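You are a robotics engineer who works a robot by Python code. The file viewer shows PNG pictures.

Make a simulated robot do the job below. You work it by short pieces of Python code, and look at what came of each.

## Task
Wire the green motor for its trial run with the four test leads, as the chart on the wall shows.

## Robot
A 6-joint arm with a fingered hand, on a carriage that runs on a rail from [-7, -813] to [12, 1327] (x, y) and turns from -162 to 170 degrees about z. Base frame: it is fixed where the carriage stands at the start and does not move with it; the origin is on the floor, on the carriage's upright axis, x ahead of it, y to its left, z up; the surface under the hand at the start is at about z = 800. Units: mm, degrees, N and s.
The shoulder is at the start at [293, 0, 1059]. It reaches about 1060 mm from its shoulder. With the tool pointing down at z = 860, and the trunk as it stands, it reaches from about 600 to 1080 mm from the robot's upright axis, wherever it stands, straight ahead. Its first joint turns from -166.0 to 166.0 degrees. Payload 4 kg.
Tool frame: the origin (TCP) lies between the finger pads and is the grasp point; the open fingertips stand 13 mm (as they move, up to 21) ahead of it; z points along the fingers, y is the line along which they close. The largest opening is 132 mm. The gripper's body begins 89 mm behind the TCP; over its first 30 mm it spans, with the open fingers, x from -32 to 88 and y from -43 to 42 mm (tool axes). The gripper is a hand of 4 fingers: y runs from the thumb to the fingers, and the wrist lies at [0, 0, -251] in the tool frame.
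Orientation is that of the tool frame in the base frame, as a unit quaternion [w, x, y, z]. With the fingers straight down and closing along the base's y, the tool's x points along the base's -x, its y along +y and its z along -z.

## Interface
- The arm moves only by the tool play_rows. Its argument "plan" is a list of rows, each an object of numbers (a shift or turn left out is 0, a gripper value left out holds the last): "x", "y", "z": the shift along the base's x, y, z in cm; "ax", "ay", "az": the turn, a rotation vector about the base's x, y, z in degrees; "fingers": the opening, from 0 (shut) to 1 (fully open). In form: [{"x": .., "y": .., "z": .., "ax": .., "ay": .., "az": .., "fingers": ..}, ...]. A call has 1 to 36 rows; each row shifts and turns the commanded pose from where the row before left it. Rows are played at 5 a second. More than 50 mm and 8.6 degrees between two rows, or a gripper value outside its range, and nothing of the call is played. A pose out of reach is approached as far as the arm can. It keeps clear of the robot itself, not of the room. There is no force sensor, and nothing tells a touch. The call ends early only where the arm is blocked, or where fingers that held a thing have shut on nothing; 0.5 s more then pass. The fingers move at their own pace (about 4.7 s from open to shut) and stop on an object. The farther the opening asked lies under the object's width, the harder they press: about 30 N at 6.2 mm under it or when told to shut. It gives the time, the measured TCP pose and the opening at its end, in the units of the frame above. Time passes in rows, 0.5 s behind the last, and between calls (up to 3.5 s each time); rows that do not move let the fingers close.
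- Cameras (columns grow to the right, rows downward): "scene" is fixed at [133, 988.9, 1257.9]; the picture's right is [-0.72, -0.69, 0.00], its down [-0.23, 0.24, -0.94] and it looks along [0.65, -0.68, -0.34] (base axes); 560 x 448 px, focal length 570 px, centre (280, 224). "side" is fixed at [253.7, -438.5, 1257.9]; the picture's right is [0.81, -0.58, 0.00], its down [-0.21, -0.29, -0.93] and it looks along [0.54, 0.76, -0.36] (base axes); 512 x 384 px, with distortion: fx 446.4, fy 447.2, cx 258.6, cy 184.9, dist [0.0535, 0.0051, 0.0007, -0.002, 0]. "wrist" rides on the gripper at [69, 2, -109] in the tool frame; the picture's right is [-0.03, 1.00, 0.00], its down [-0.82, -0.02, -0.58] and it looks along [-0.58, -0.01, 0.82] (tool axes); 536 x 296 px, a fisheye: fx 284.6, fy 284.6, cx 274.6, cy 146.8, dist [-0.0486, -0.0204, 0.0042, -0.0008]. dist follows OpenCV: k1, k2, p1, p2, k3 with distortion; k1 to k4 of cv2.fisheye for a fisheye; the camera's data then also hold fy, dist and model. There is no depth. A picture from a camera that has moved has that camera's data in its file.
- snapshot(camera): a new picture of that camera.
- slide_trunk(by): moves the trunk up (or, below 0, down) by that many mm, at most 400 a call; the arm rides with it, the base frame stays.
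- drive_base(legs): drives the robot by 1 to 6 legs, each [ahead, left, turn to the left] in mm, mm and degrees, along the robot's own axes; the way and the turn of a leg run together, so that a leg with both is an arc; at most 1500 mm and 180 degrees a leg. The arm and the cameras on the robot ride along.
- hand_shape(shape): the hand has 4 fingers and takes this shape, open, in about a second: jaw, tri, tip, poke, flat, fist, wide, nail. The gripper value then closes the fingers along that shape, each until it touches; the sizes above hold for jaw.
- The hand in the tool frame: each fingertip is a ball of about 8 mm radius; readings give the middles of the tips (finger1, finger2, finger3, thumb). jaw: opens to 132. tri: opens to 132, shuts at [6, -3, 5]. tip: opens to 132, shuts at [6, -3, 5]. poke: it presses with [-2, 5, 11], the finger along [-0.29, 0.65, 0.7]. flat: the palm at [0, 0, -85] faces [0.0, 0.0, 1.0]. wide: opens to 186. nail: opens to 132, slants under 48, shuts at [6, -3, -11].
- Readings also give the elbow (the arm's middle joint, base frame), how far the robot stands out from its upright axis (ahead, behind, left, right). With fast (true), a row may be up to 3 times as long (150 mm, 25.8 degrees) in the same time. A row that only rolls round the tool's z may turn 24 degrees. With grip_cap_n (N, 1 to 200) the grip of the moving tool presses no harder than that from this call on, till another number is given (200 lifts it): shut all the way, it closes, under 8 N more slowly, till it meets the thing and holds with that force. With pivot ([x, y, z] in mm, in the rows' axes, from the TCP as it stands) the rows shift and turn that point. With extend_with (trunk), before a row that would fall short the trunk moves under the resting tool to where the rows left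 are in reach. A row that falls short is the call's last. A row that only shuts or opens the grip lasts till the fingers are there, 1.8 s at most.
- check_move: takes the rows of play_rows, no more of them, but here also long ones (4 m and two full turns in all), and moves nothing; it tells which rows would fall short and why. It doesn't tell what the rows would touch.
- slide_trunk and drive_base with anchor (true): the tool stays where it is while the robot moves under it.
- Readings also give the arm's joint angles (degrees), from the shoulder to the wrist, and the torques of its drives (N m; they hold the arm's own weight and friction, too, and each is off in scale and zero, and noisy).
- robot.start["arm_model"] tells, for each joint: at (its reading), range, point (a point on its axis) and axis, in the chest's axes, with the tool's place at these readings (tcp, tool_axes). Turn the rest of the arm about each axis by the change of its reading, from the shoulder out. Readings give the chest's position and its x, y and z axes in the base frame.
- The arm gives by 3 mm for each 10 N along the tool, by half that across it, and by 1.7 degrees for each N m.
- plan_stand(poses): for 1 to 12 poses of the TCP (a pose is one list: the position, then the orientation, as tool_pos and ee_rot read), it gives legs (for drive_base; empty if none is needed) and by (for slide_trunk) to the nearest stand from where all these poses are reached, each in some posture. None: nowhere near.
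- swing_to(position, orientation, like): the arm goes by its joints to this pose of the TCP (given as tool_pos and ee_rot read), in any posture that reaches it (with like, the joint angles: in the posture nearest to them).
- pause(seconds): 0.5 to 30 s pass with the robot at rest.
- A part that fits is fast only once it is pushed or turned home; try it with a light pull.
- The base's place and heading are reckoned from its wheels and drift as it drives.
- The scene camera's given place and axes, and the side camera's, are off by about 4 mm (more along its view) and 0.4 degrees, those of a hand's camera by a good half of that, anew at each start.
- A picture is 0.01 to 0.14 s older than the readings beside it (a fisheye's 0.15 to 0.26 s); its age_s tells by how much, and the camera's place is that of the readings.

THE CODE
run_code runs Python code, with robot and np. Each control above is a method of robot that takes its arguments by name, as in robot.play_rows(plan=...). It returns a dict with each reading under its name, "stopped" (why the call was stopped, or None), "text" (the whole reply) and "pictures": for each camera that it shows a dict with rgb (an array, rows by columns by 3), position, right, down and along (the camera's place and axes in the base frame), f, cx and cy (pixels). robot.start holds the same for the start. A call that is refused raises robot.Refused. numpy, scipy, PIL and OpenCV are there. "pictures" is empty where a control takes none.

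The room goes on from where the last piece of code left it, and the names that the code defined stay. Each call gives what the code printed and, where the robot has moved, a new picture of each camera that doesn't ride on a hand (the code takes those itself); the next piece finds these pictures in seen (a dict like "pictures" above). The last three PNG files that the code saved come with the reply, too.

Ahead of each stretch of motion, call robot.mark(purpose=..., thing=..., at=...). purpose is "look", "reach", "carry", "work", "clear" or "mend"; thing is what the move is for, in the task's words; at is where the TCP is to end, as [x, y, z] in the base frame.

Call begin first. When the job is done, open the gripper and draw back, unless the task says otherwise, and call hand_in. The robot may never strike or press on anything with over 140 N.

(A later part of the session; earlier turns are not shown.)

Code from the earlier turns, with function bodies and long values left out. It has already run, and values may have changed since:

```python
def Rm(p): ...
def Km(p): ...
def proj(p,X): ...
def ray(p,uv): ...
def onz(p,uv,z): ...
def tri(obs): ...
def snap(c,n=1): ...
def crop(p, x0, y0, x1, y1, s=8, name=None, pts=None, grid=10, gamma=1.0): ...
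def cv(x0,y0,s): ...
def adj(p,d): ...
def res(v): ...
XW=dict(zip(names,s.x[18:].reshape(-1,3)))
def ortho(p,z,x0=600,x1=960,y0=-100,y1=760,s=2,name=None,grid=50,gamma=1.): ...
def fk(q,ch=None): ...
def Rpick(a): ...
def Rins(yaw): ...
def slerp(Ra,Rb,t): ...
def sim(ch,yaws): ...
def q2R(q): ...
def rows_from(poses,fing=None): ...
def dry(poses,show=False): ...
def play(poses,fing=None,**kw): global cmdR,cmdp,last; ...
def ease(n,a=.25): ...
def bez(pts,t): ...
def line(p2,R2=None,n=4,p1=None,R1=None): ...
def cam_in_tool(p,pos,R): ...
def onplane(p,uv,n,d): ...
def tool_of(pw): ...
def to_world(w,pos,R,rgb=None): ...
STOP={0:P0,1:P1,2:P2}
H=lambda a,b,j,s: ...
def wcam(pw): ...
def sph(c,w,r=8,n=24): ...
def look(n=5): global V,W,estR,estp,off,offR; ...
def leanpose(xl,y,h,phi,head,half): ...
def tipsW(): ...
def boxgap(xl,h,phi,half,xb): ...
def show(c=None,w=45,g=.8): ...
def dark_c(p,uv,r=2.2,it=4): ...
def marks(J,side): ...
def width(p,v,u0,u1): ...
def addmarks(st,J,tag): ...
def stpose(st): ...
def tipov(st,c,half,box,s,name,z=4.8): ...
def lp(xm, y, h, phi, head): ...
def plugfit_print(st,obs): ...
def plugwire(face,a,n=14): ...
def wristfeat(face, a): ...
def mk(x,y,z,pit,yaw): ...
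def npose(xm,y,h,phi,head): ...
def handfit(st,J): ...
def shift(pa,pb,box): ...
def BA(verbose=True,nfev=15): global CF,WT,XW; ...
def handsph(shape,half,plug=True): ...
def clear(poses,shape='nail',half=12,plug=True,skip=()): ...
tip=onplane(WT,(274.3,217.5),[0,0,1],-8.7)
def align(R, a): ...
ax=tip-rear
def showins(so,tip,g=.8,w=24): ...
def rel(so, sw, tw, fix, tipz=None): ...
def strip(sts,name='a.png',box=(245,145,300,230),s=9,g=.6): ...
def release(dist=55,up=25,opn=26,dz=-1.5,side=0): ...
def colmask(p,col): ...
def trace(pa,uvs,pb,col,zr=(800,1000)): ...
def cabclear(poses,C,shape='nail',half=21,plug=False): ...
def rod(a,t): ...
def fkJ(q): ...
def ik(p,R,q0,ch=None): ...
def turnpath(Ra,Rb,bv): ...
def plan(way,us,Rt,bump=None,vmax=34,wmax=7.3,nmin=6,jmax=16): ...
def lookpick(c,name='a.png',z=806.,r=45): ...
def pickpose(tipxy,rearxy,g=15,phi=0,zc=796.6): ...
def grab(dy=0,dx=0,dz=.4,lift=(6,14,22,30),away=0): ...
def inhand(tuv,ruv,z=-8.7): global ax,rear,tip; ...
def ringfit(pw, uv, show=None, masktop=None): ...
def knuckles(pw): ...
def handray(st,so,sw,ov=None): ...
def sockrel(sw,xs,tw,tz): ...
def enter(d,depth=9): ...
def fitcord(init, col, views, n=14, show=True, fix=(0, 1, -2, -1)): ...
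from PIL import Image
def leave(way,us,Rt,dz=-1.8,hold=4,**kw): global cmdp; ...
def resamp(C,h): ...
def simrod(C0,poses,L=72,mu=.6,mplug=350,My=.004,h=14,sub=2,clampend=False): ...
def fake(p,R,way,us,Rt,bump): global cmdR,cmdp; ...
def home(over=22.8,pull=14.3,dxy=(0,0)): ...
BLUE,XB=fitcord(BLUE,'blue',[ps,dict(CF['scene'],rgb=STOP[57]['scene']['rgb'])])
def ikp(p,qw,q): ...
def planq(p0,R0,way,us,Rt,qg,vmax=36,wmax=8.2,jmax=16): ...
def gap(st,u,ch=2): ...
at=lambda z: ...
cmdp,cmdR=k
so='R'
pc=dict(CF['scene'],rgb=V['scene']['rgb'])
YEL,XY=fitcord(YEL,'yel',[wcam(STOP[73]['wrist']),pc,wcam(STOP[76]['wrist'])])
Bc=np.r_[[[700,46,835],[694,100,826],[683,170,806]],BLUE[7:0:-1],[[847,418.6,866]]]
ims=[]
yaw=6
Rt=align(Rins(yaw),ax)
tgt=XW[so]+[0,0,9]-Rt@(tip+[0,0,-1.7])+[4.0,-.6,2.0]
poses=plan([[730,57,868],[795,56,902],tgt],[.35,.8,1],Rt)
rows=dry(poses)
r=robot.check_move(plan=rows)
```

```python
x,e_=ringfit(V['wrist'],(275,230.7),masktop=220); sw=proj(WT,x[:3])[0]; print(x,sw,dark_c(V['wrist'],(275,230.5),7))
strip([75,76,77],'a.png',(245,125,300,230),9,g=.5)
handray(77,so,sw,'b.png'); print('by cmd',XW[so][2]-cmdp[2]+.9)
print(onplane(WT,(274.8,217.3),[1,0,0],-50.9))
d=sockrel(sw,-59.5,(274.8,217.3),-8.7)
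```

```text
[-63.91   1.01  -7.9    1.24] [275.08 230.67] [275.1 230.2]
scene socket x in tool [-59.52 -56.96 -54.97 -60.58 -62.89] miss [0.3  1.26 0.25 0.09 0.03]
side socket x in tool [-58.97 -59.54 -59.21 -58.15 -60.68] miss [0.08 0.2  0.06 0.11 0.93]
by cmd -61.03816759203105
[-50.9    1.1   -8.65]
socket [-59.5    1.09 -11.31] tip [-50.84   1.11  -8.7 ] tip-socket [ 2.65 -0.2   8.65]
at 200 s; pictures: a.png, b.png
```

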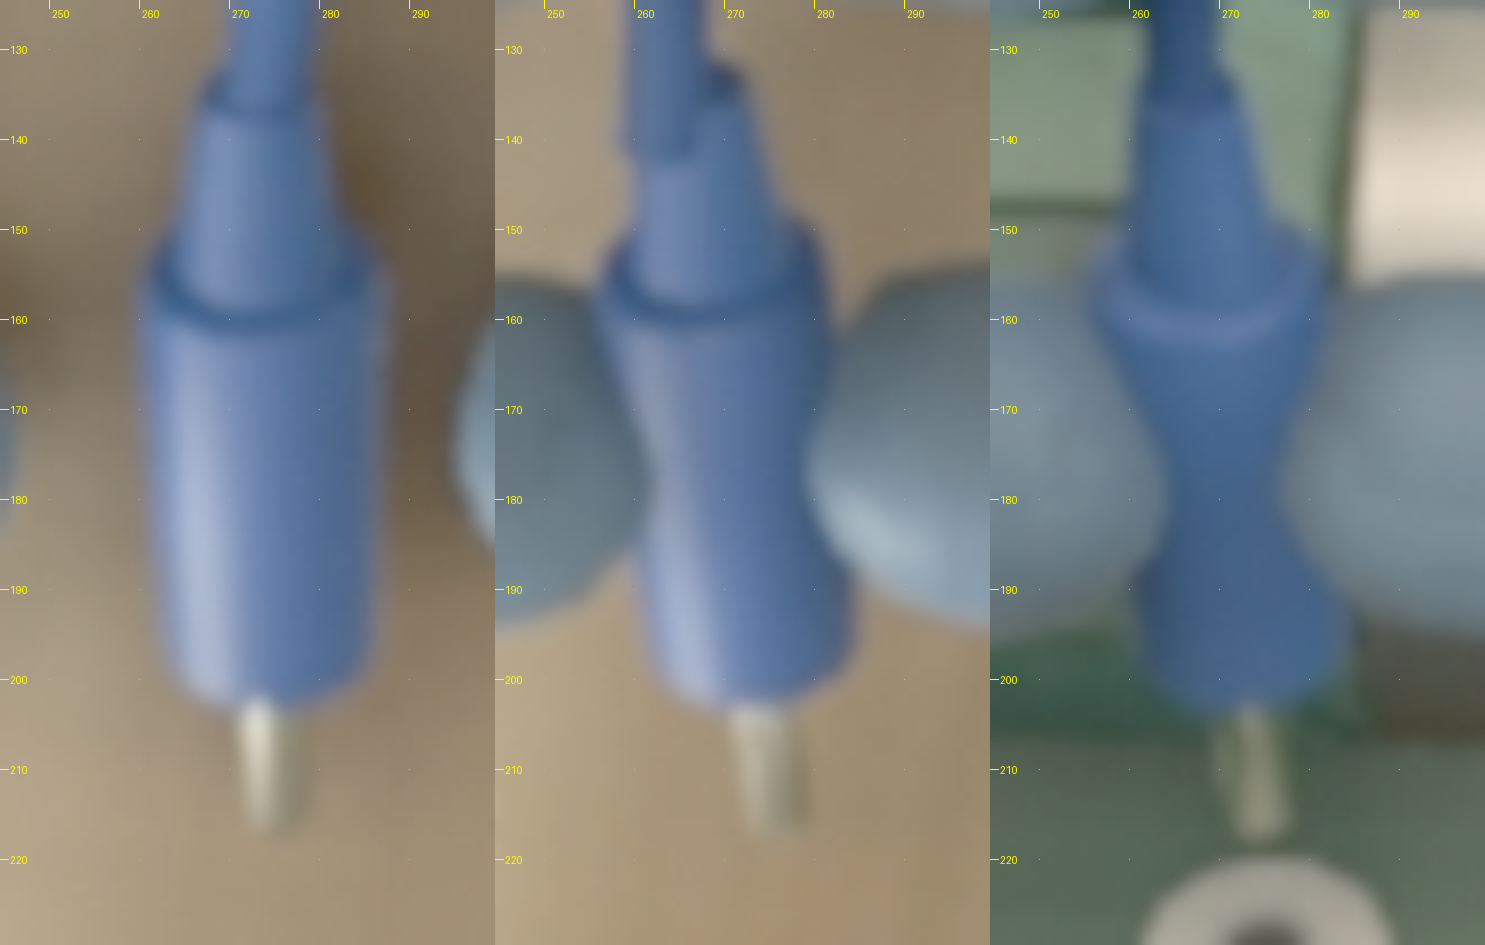

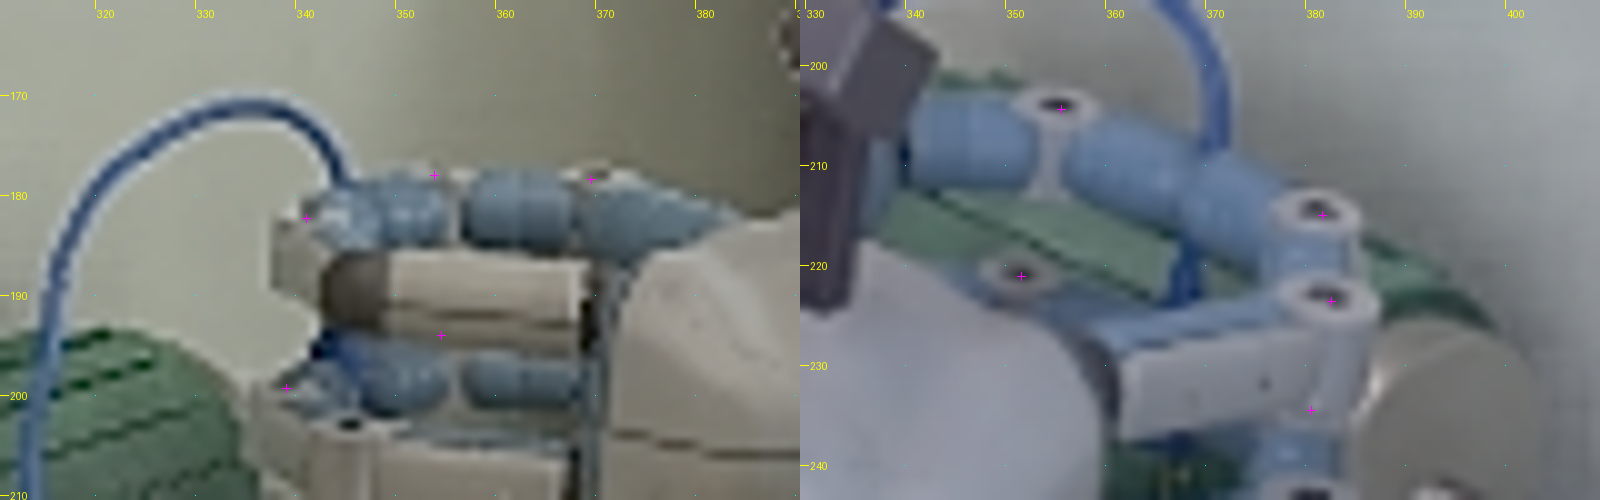

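```python
d=sockrel(sw,-59.8,(274.8,217.3),-8.7); d[2]+=1.0; ztop=cmdp[2]-d[2]
robot.mark(purpose='carry',thing='right plug of the blue test lead, into MOTOR R',at=[float(cmdp[0]-d[0]),float(cmdp[1]-d[1]),float(ztop-16.5)])
play(enter(d)); look(6); strip([77,78],box=(245,140,305,245),g=.5)
```

```text
socket [-59.8    1.08 -11.08] tip [-50.84   1.11  -8.7 ] tip-socket [ 2.42 -0.24  8.95]
t 201.2 stopped None cmd [856.42  48.27 887.87] meas-cmd [-0.72 -0.27 -1.27] rot [ 0.01 -0.08  0.25] open 0.4
  tips [[17.7, 4.5, -10.8], [-18.6, 9.8, -11.6], [-17.5, -11.3, -11.9], [18.2, -6.8, -10.9]] 
  q [36.0, 55.9, 0.0, 128.6, 137.7, 93.4, -90.0] tau [-0.08, -23.52, -0.66, -1.09, -0.04, 0.68, -0.02]
stop 78 est [855.68  49.26 884.28] off [ 0.74 -0.99  3.6 ] rotoff [-0.1   0.02 -0.04]
at 201 s; pictures: scene, side, a.png
```

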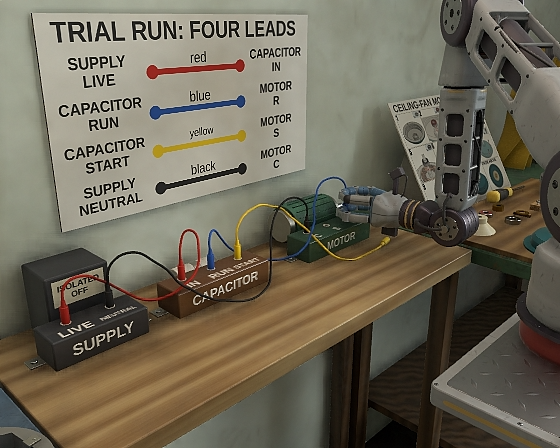

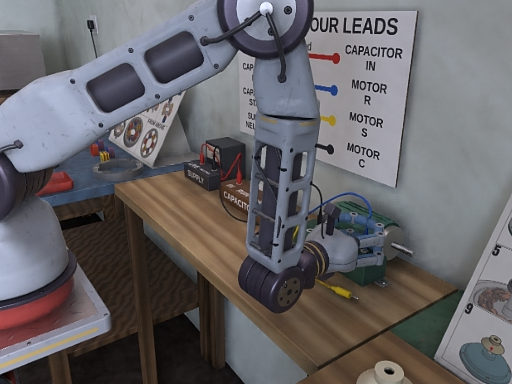

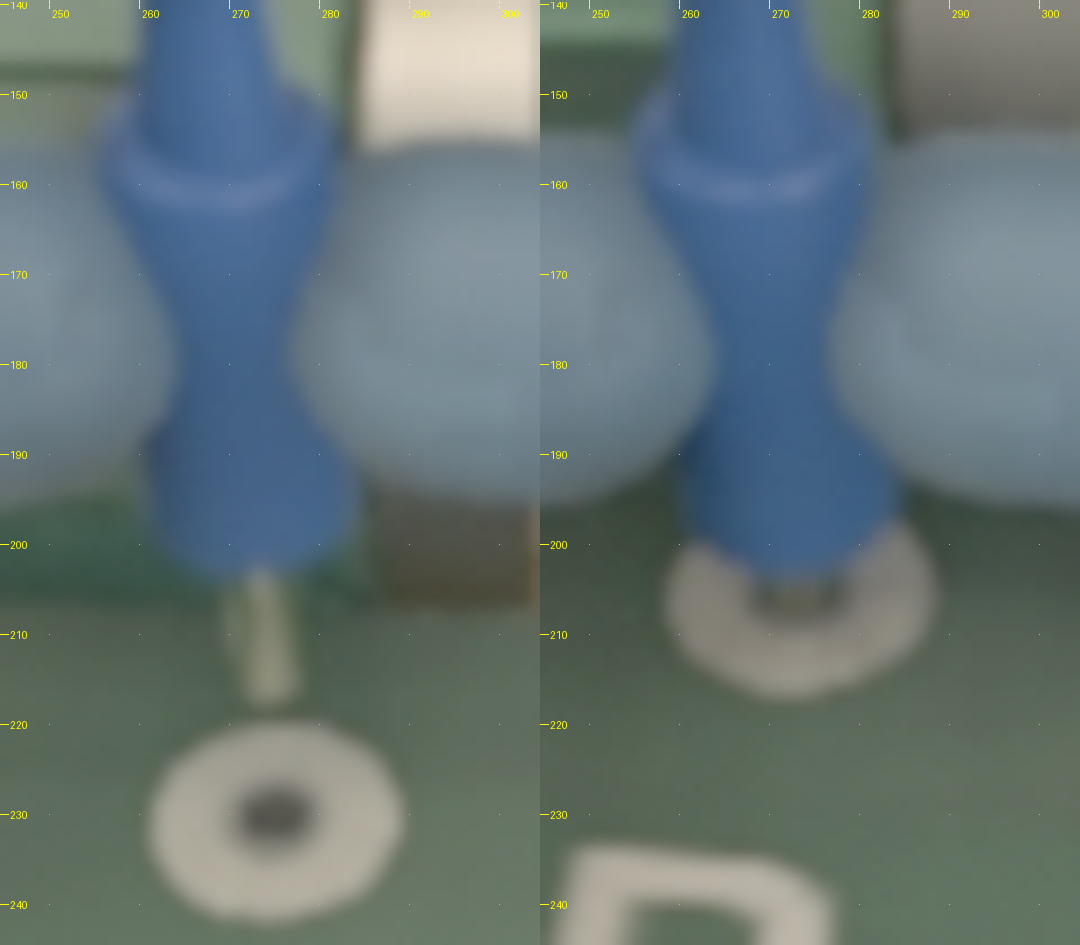

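```python
robot.mark(purpose='work',thing='blue plug in MOTOR R: press home and try with a light pull',at=[float(cmdp[0]),float(cmdp[1]),float(ztop-16.5)])
home(over=22.8,pull=14.6); print([[float(x) for x in gap(s,271,0)] for s in (44,45,79,80)]); ortho(CF['side'],806,680,860,-60,160,6,'b.png',10)
```

```text
t 202.7 stopped None cmd [856.42  48.27 874.07] meas-cmd [-1.52 -0.67  3.23] rot [-0.06 -0.32 -0.01] open 0.4
  tips [[17.7, 4.5, -10.8], [-18.6, 9.8, -11.6], [-17.5, -11.3, -11.9], [18.2, -6.8, -10.9]] 
  q [36.0, 57.3, 0.0, 127.9, 137.7, 94.1, -90.6] tau [-0.81, -15.92, -0.7, 1.79, 0.18, -2.97, 0.01]
stop 79 est [854.71  48.92 877.14] off [ 1.72 -0.66 -3.07] rotoff [0.08 0.18 0.02]
t 203.5 stopped None cmd [856.42  48.27 882.27] meas-cmd [-1.12 -0.67 -3.77] rot [ 0.17 -0.07  0.08] open 0.4
  tips [[17.7, 4.5, -10.8], [-18.6, 9.8, -11.6], [-17.5, -11.3, -11.9], [18.2, -6.8, -10.9]] 
  q [36.1, 56.9, 0.0, 128.2, 137.6, 93.8, -90.4] tau [0.44, -26.44, -0.31, -1.35, -0.07, 1.93, -0.05]
stop 80 est [853.48  49.46 876.34] off [ 2.95 -1.2   5.94] rotoff [-0.11 -0.06 -0.09]
hand moved under pull (px) (array([0.37, 0.94]), 0.996)
[[205.8, 209.1, 3.28], [206.6, 210.0, 3.46], [202.2, 205.1, 2.98], [203.2, 206.2, 2.94]]
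at 204 s; pictures: scene, side, a.png, c.png, b.png
```

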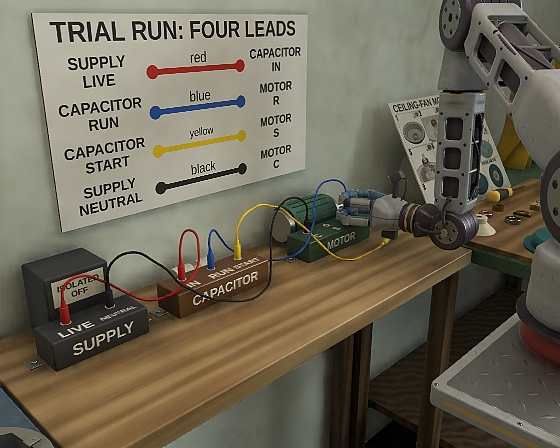

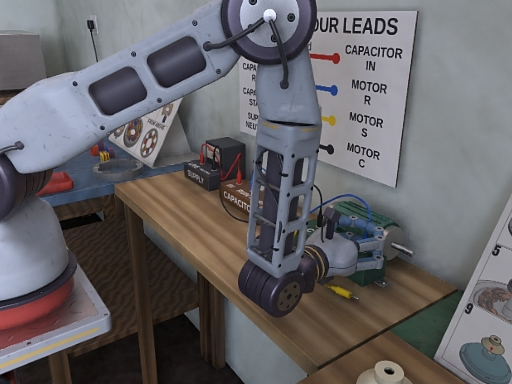

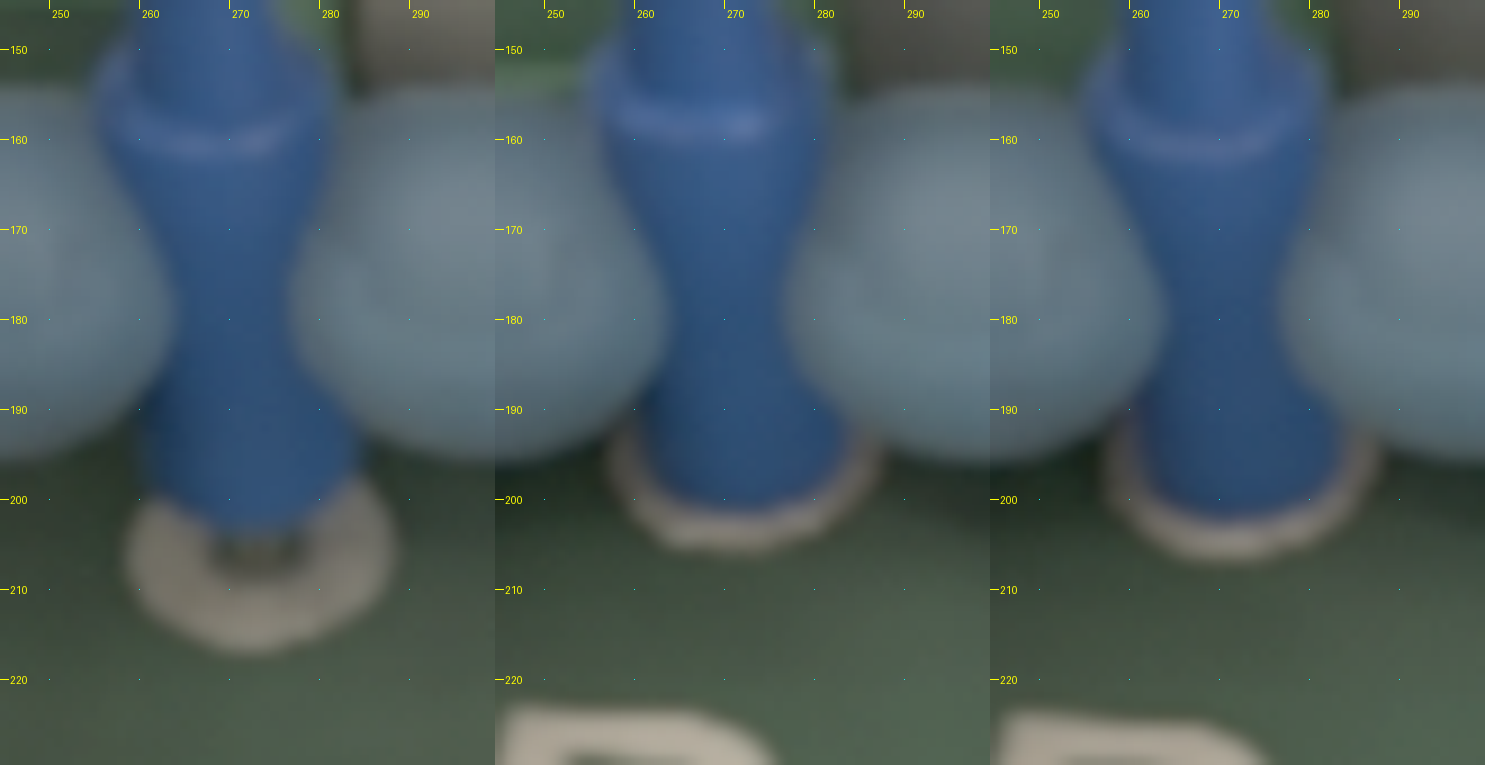

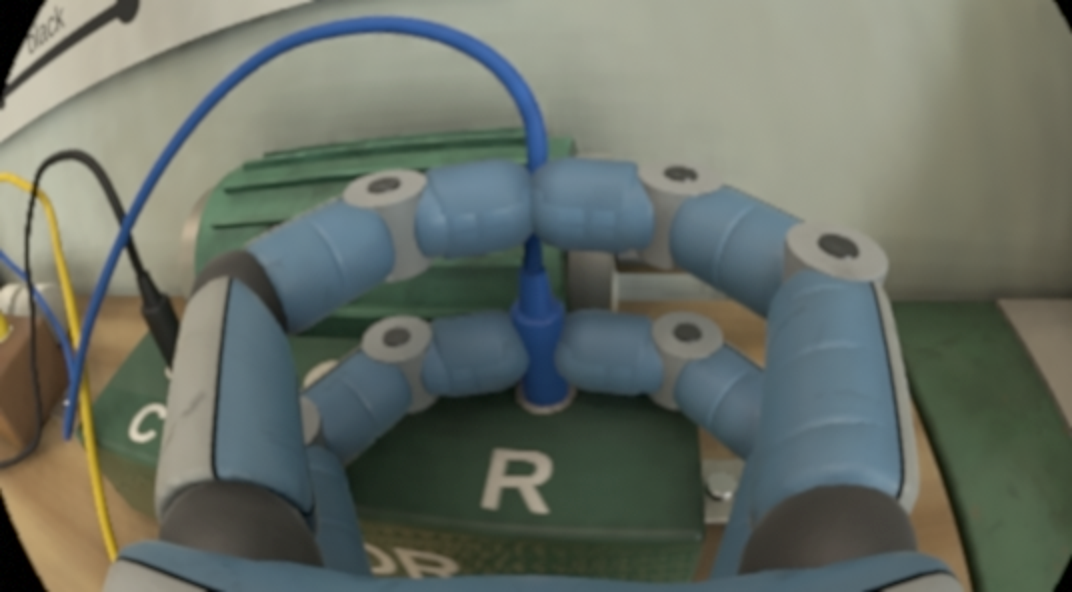

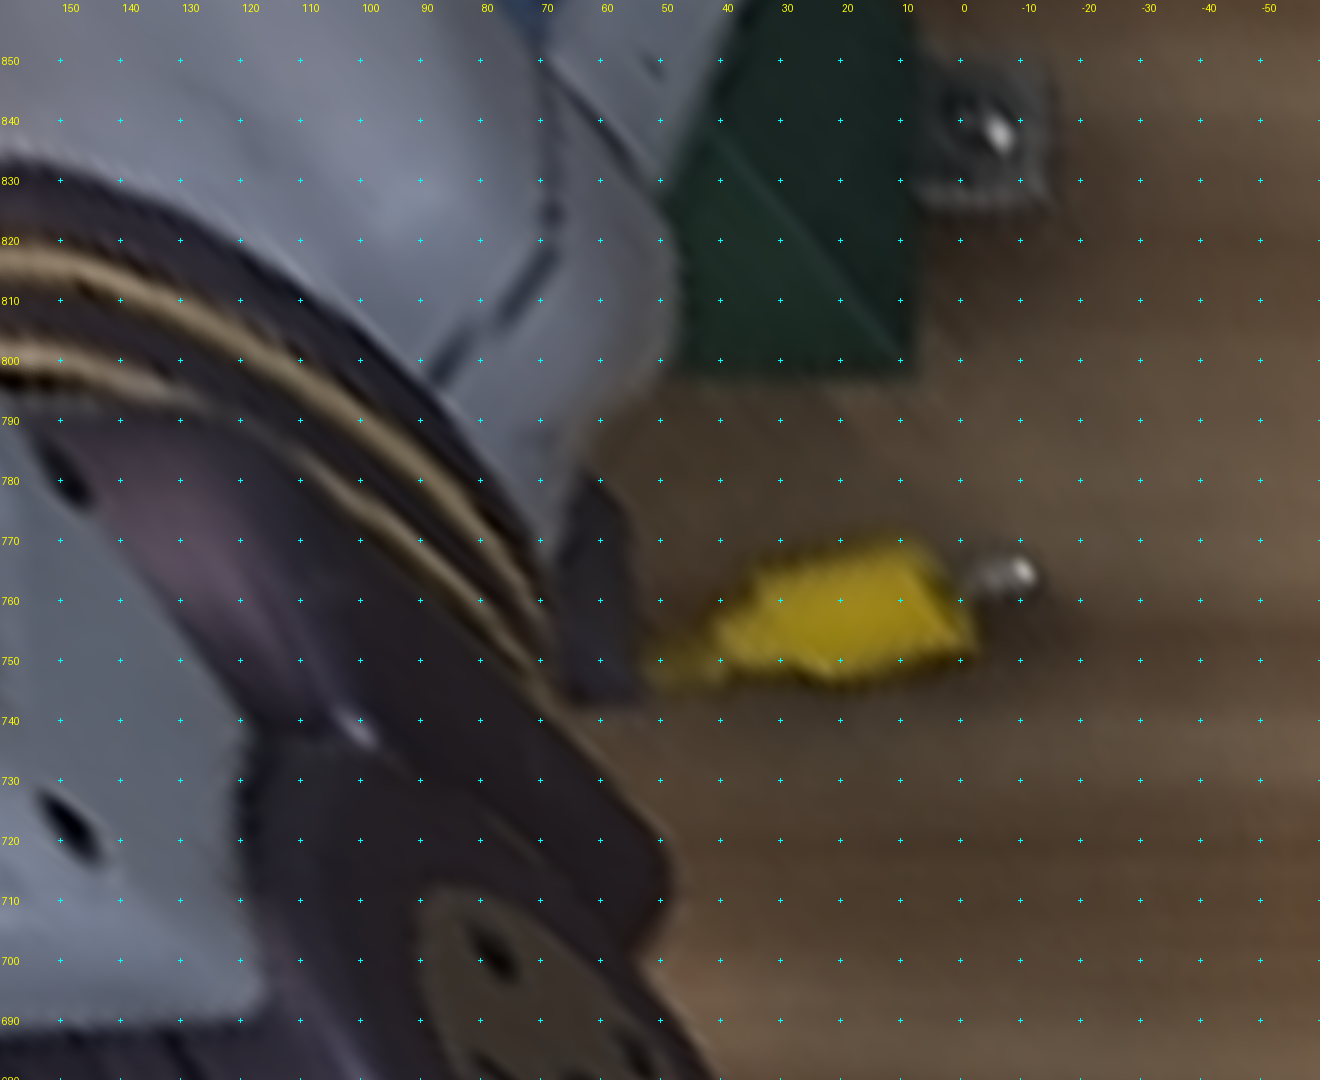

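```python
e=np.array([800,43,889.]); hov=np.array([719,29.5,834.])
p1=leave([e],[1],cmdR,dz=-2.4,bump=0,nmin=5)
k=(cmdp,cmdR); cmdp=e
p2=plan([[745,34,895],[719,29.5,866],hov],[.4,.92,1],Rpick(-78),.4); cmdp,cmdR=k
BLUE=np.array([[844,48.7,845],[844,49,885],[848,62,925],[846,95,935],[832,140,905],[805,178,855],[785,225,822],[800,290,820],[850,335,860],[860,380,895],[847,418,881]],float)
pc=dict(CF['scene'],rgb=V['scene']['rgb']); BLUE,XB=fitcord(BLUE,'blue',[pc,W],fix=(0,1,-1))
rows=dry(p1+p2); clear(p1,half=25,plug=False); clear(p2,half=50,plug=False); clear(p2,'jaw',half=50,plug=False); cabclear(p1,BLUE,half=25); cabclear(p2,BLUE,half=50); print(robot.check_move(plan=rows)['text'])
crop(pc,180,160,440,300,6,'a.png',gamma=.8,pts=proj(pc,XB[::2]))
```

```text
[[844, 49, 845], [844, 49, 885], [853, 56, 924], [859, 85, 934], [850, 140, 917], [817, 189, 867], [809, 222, 841], [820, 252, 822], [875, 327, 834], [873, 373, 878], [847, 418, 881]] length 549
rows 30 maxstep mm 17.7 deg 7.0 jstep [ 3.  3.  2. 12.  6. 10.] margin [113.  61.  11.  26.  18.  68.] end [ 27.  32. 119.   0.  29. -39.]
clear 9.2cyl34 9.2cyl34 9.2cyl34 9.2cyl34 10.1mot36 12.4mot36 15.3mot36 19.0mot34 21.6mot34
clear 27.7mot34 35.3mot34 44.6mot34 52.9mot34 57.9tab56 55.7tab56 53.8tab56 52.6tab56 51.0tab56 49.6tab56 48.7tab56 48.7tab56 49.6tab56 51.3tab56 53.7tab56 56.3tab56 51.4mot36 41.5mot39 27.0mot39 12.3mot39 6.0mot39
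clear 23.8mot51 27.2mot51 34.7mot51 41.7mot34 47.4mot34 52.3mot34 52.1tab56 50.6tab56 48.4tab51 46.1tab51 44.1tab51 42.7tab51 41.9tab51 41.7tab51 42.1tab51 42.7tab51 38.3mot34 32.2mot35 21.9mot39 10.5mot39 7.9mot39
cord [10, 10, 10, 10, 11, 19, 33, 45, 50]
cord [66, 73, 78, 81, 84, 85, 86, 86, 84, 82, 79, 73, 67, 62, 57, 54, 51, 49, 49, 46, 45]
every row is in reach
fingertips at the last pose, as now bent (base frame): [[719.0, 47.0, 844.0], [731.0, 13.0, 845.0], [711.0, 9.0, 845.0], [707.0, 45.0, 844.0]]
at 204 s; pictures: scene, side, a.png
```

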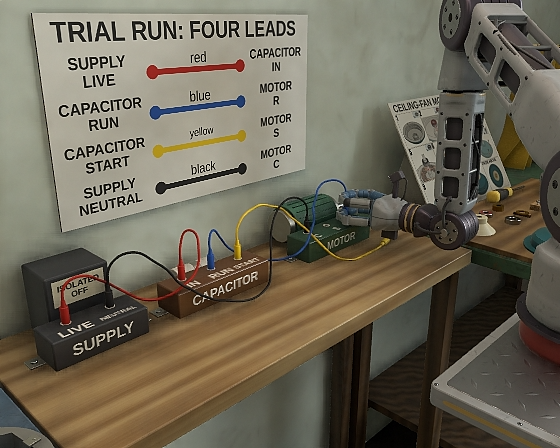

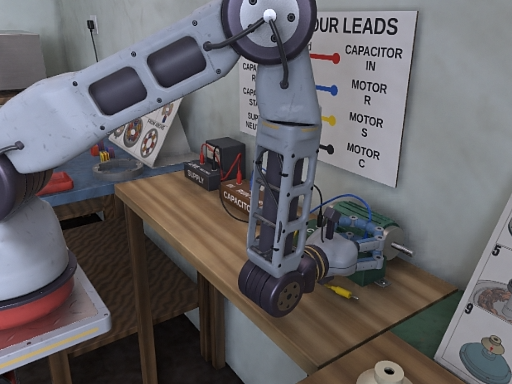

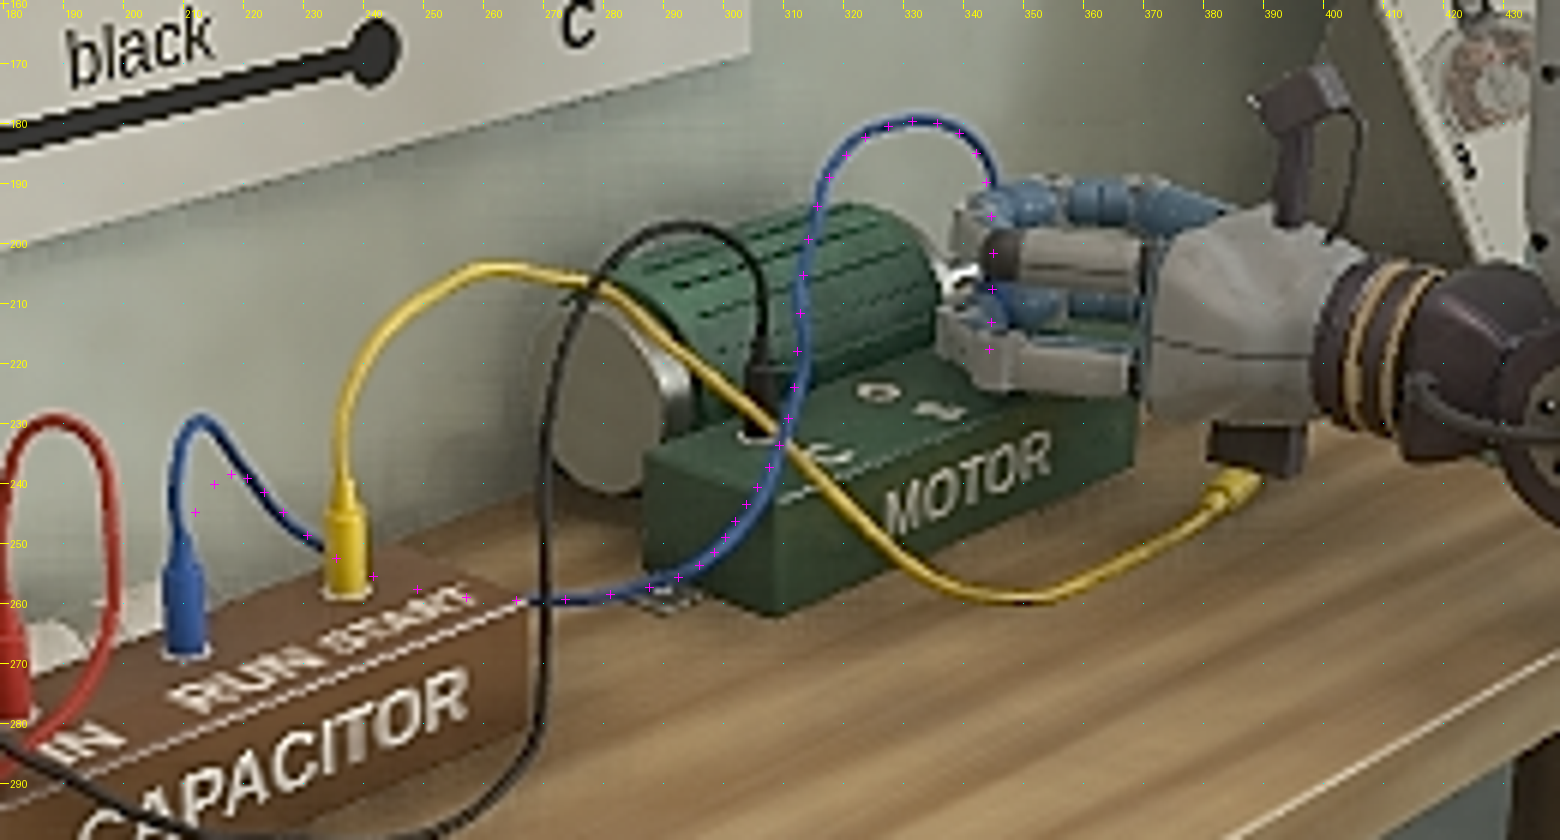

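```python
robot.mark(purpose='clear',thing='blue plug in MOTOR R',at=e.tolist())
play(p1,{0:48/132}); look(5); crop(V['wrist'],0,0,536,296,3,'a.png',grid=20,gamma=.8); ortho(CF['scene'],806,680,860,-60,160,5,'b.png',10); crop(V['side'],270,180,420,330,6,'c.png',gamma=.8)
```

```text
t 205.8 stopped None cmd [800.  43. 889.] meas-cmd [-1.7  0.  -1.9] rot [ 0.17 -0.15  0.08] open 48.7
  tips [[17.2, 32.8, -11.3], [-17.6, 31.9, -10.2], [-18.9, -32.7, -11.2], [17.7, -32.2, -10.7]] 
  q [42.1, 55.9, 0.0, 134.8, 131.1, 97.2, -95.0] tau [-0.31, -22.98, -0.52, -0.46, -0.11, 1.2, -0.03]
stop 81 est [798.87  45.18 885.92] off [ 1.13 -2.18  3.08] rotoff [-0.22  0.07  0.02]
at 206 s; pictures: scene, side, a.png, b.png, c.png
```

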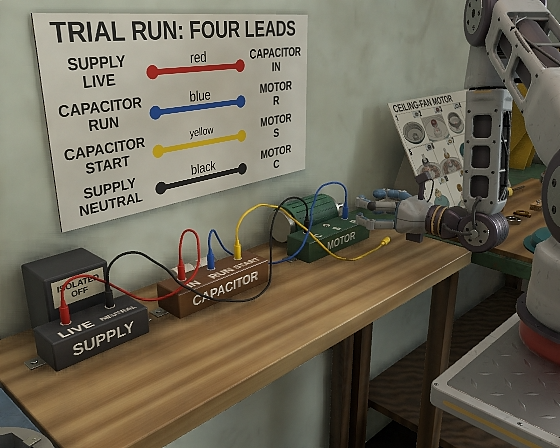

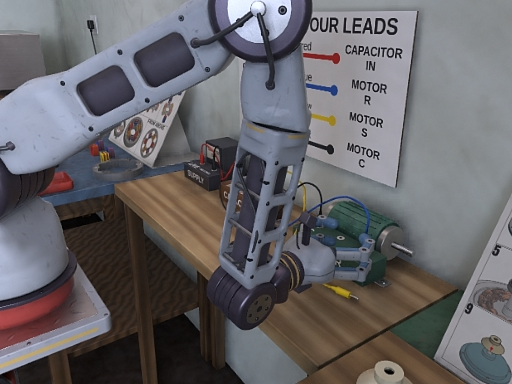

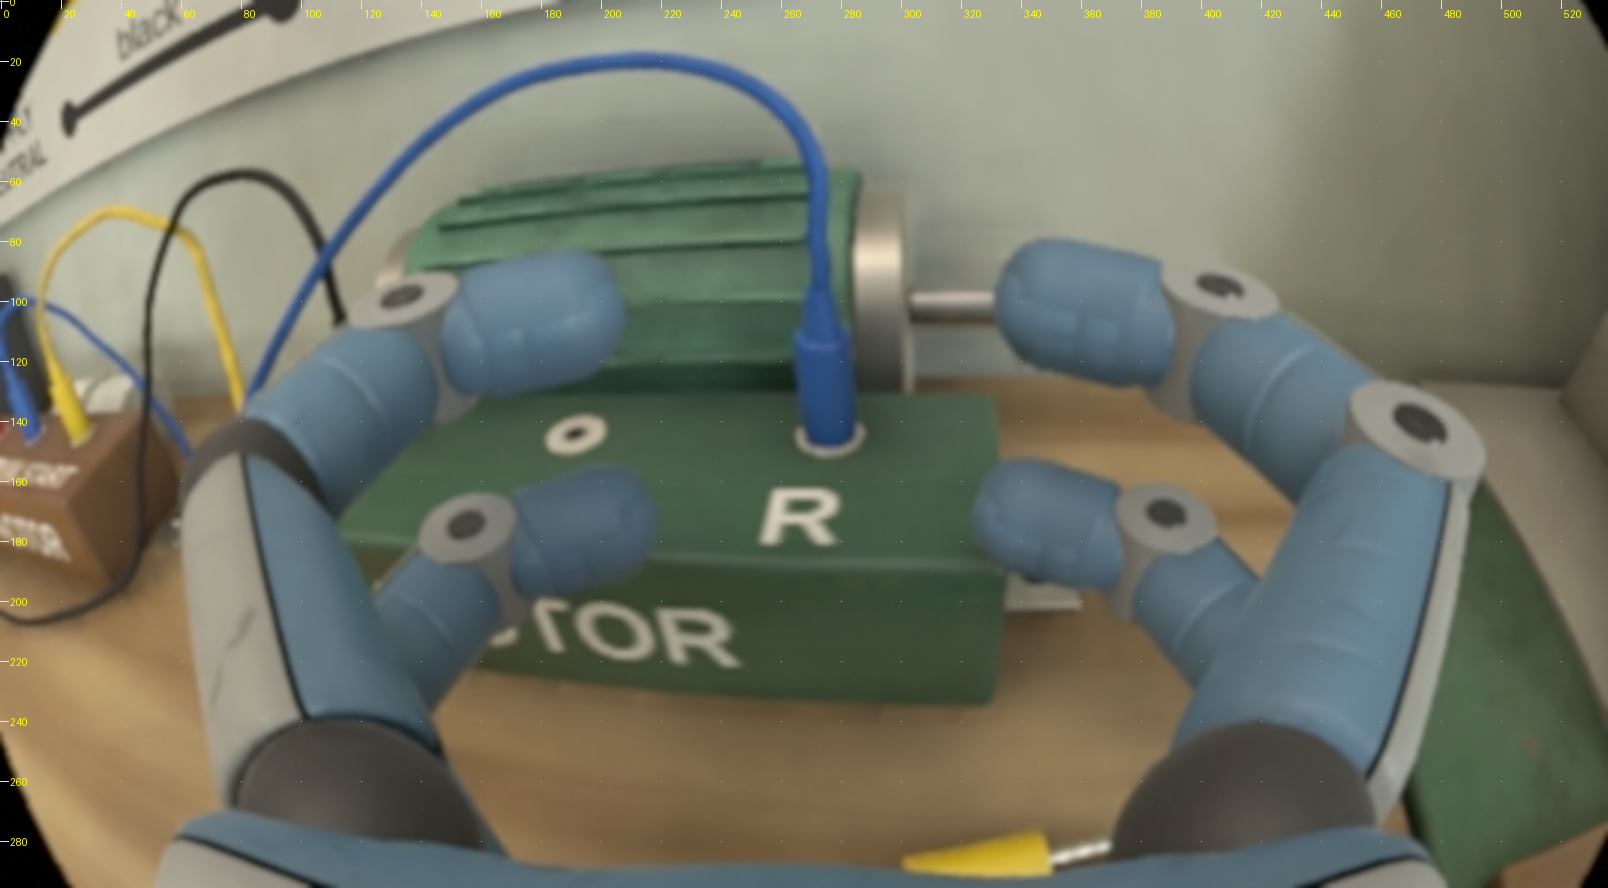

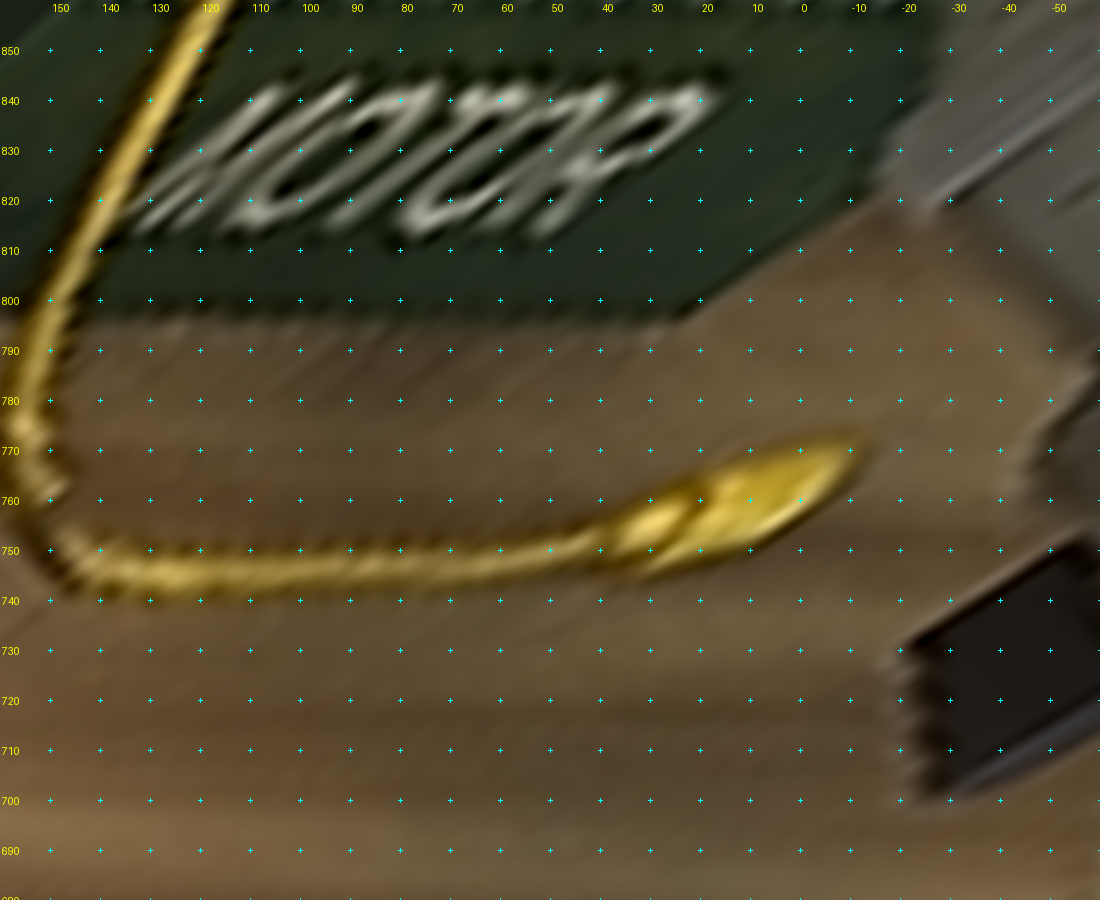

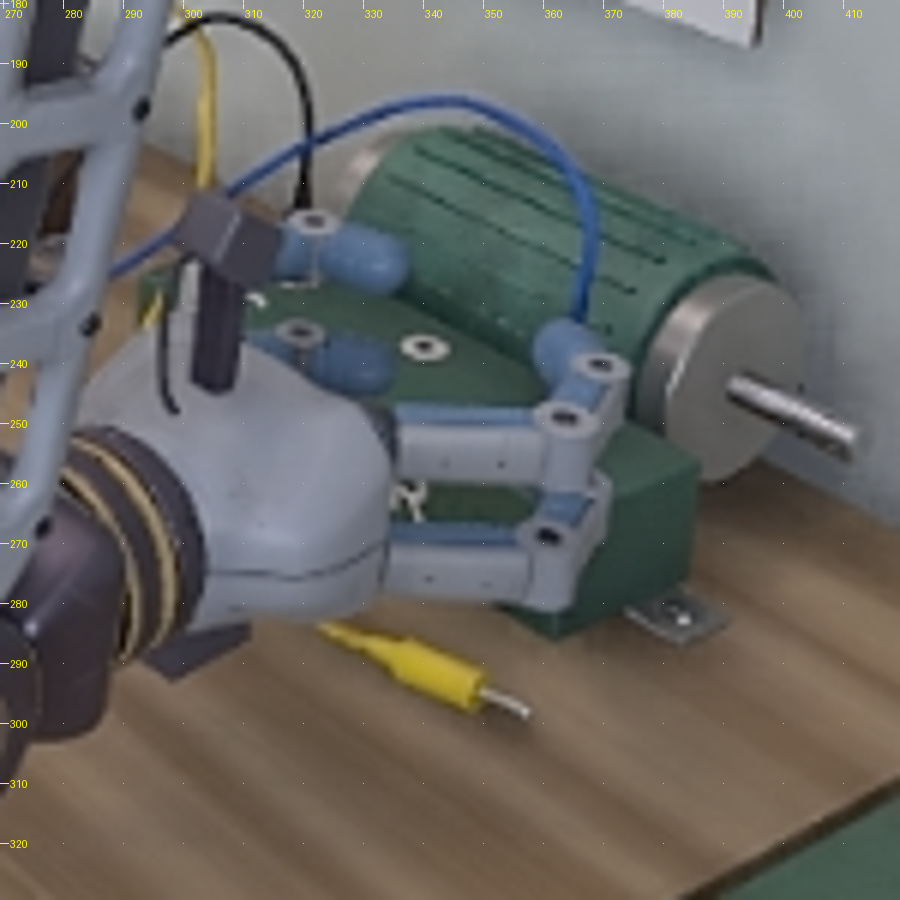

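```python
for uv,x in [((133,98),26.5),((406,95),26.5),((473,141),27.2),((155,174),-9.5),((388,171),-9.5)]: print(onplane(WT,dark_c(V['wrist'],uv,9,8),[1,0,0],x))
hov=np.array([717.5,29.5,836.])
p2=plan([[745,34,895],[717.5,29.5,866],hov],[.4,.92,1],Rpick(-78),.4); dry(p2)
robot.mark(purpose='reach',thing='right plug of the yellow test lead',at=[719.,29.5,806.])
play(p2+[p2[-1]]*2,90/132,grip_cap_n=5); look(6); crop(V['wrist'],0,0,536,296,3,'a.png',grid=20,gamma=.8); ortho(W,806,660,840,-50,100,6,'b.png',10); crop(V['side'],270,200,400,330,8,'c.png',gamma=.8)
```

```text
[ 26.5  -52.66 -17.46]
[ 26.5   51.92 -19.51]
[ 27.2   63.52 -51.3 ]
[ -9.5  -51.33 -20.91]
[ -9.5   51.53 -20.56]
rows 21 maxstep mm 11.2 deg 7.0 jstep [ 3.  3.  2. 12.  6. 10.] margin [113.  62.  11.  33.  18.  68.] end [ 27.  32. 119.   0.  29. -39.]
t 210.5 stopped None cmd [717.5  29.5 836. ] meas-cmd [-2.8 -0.9 -2.7] rot [-0.25  0.06 -0.14] open 89.5
  tips [[18.0, 53.3, 6.1], [-17.9, 52.8, 5.2], [-17.5, -52.8, 5.1], [19.1, -52.9, 5.9]] 
  q [27.2, 32.1, 0.0, 119.4, -0.3, 28.5, -38.9] tau [-0.16, -21.53, -0.59, -5.34, 0.2, -0.06, -0.05]
stop 82 est [715.57  29.61 833.43] off [ 1.93 -0.11  2.57] rotoff [ 0.12 -0.08  0.06]
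at 211 s; pictures: scene, side, a.png, b.png, c.png
```

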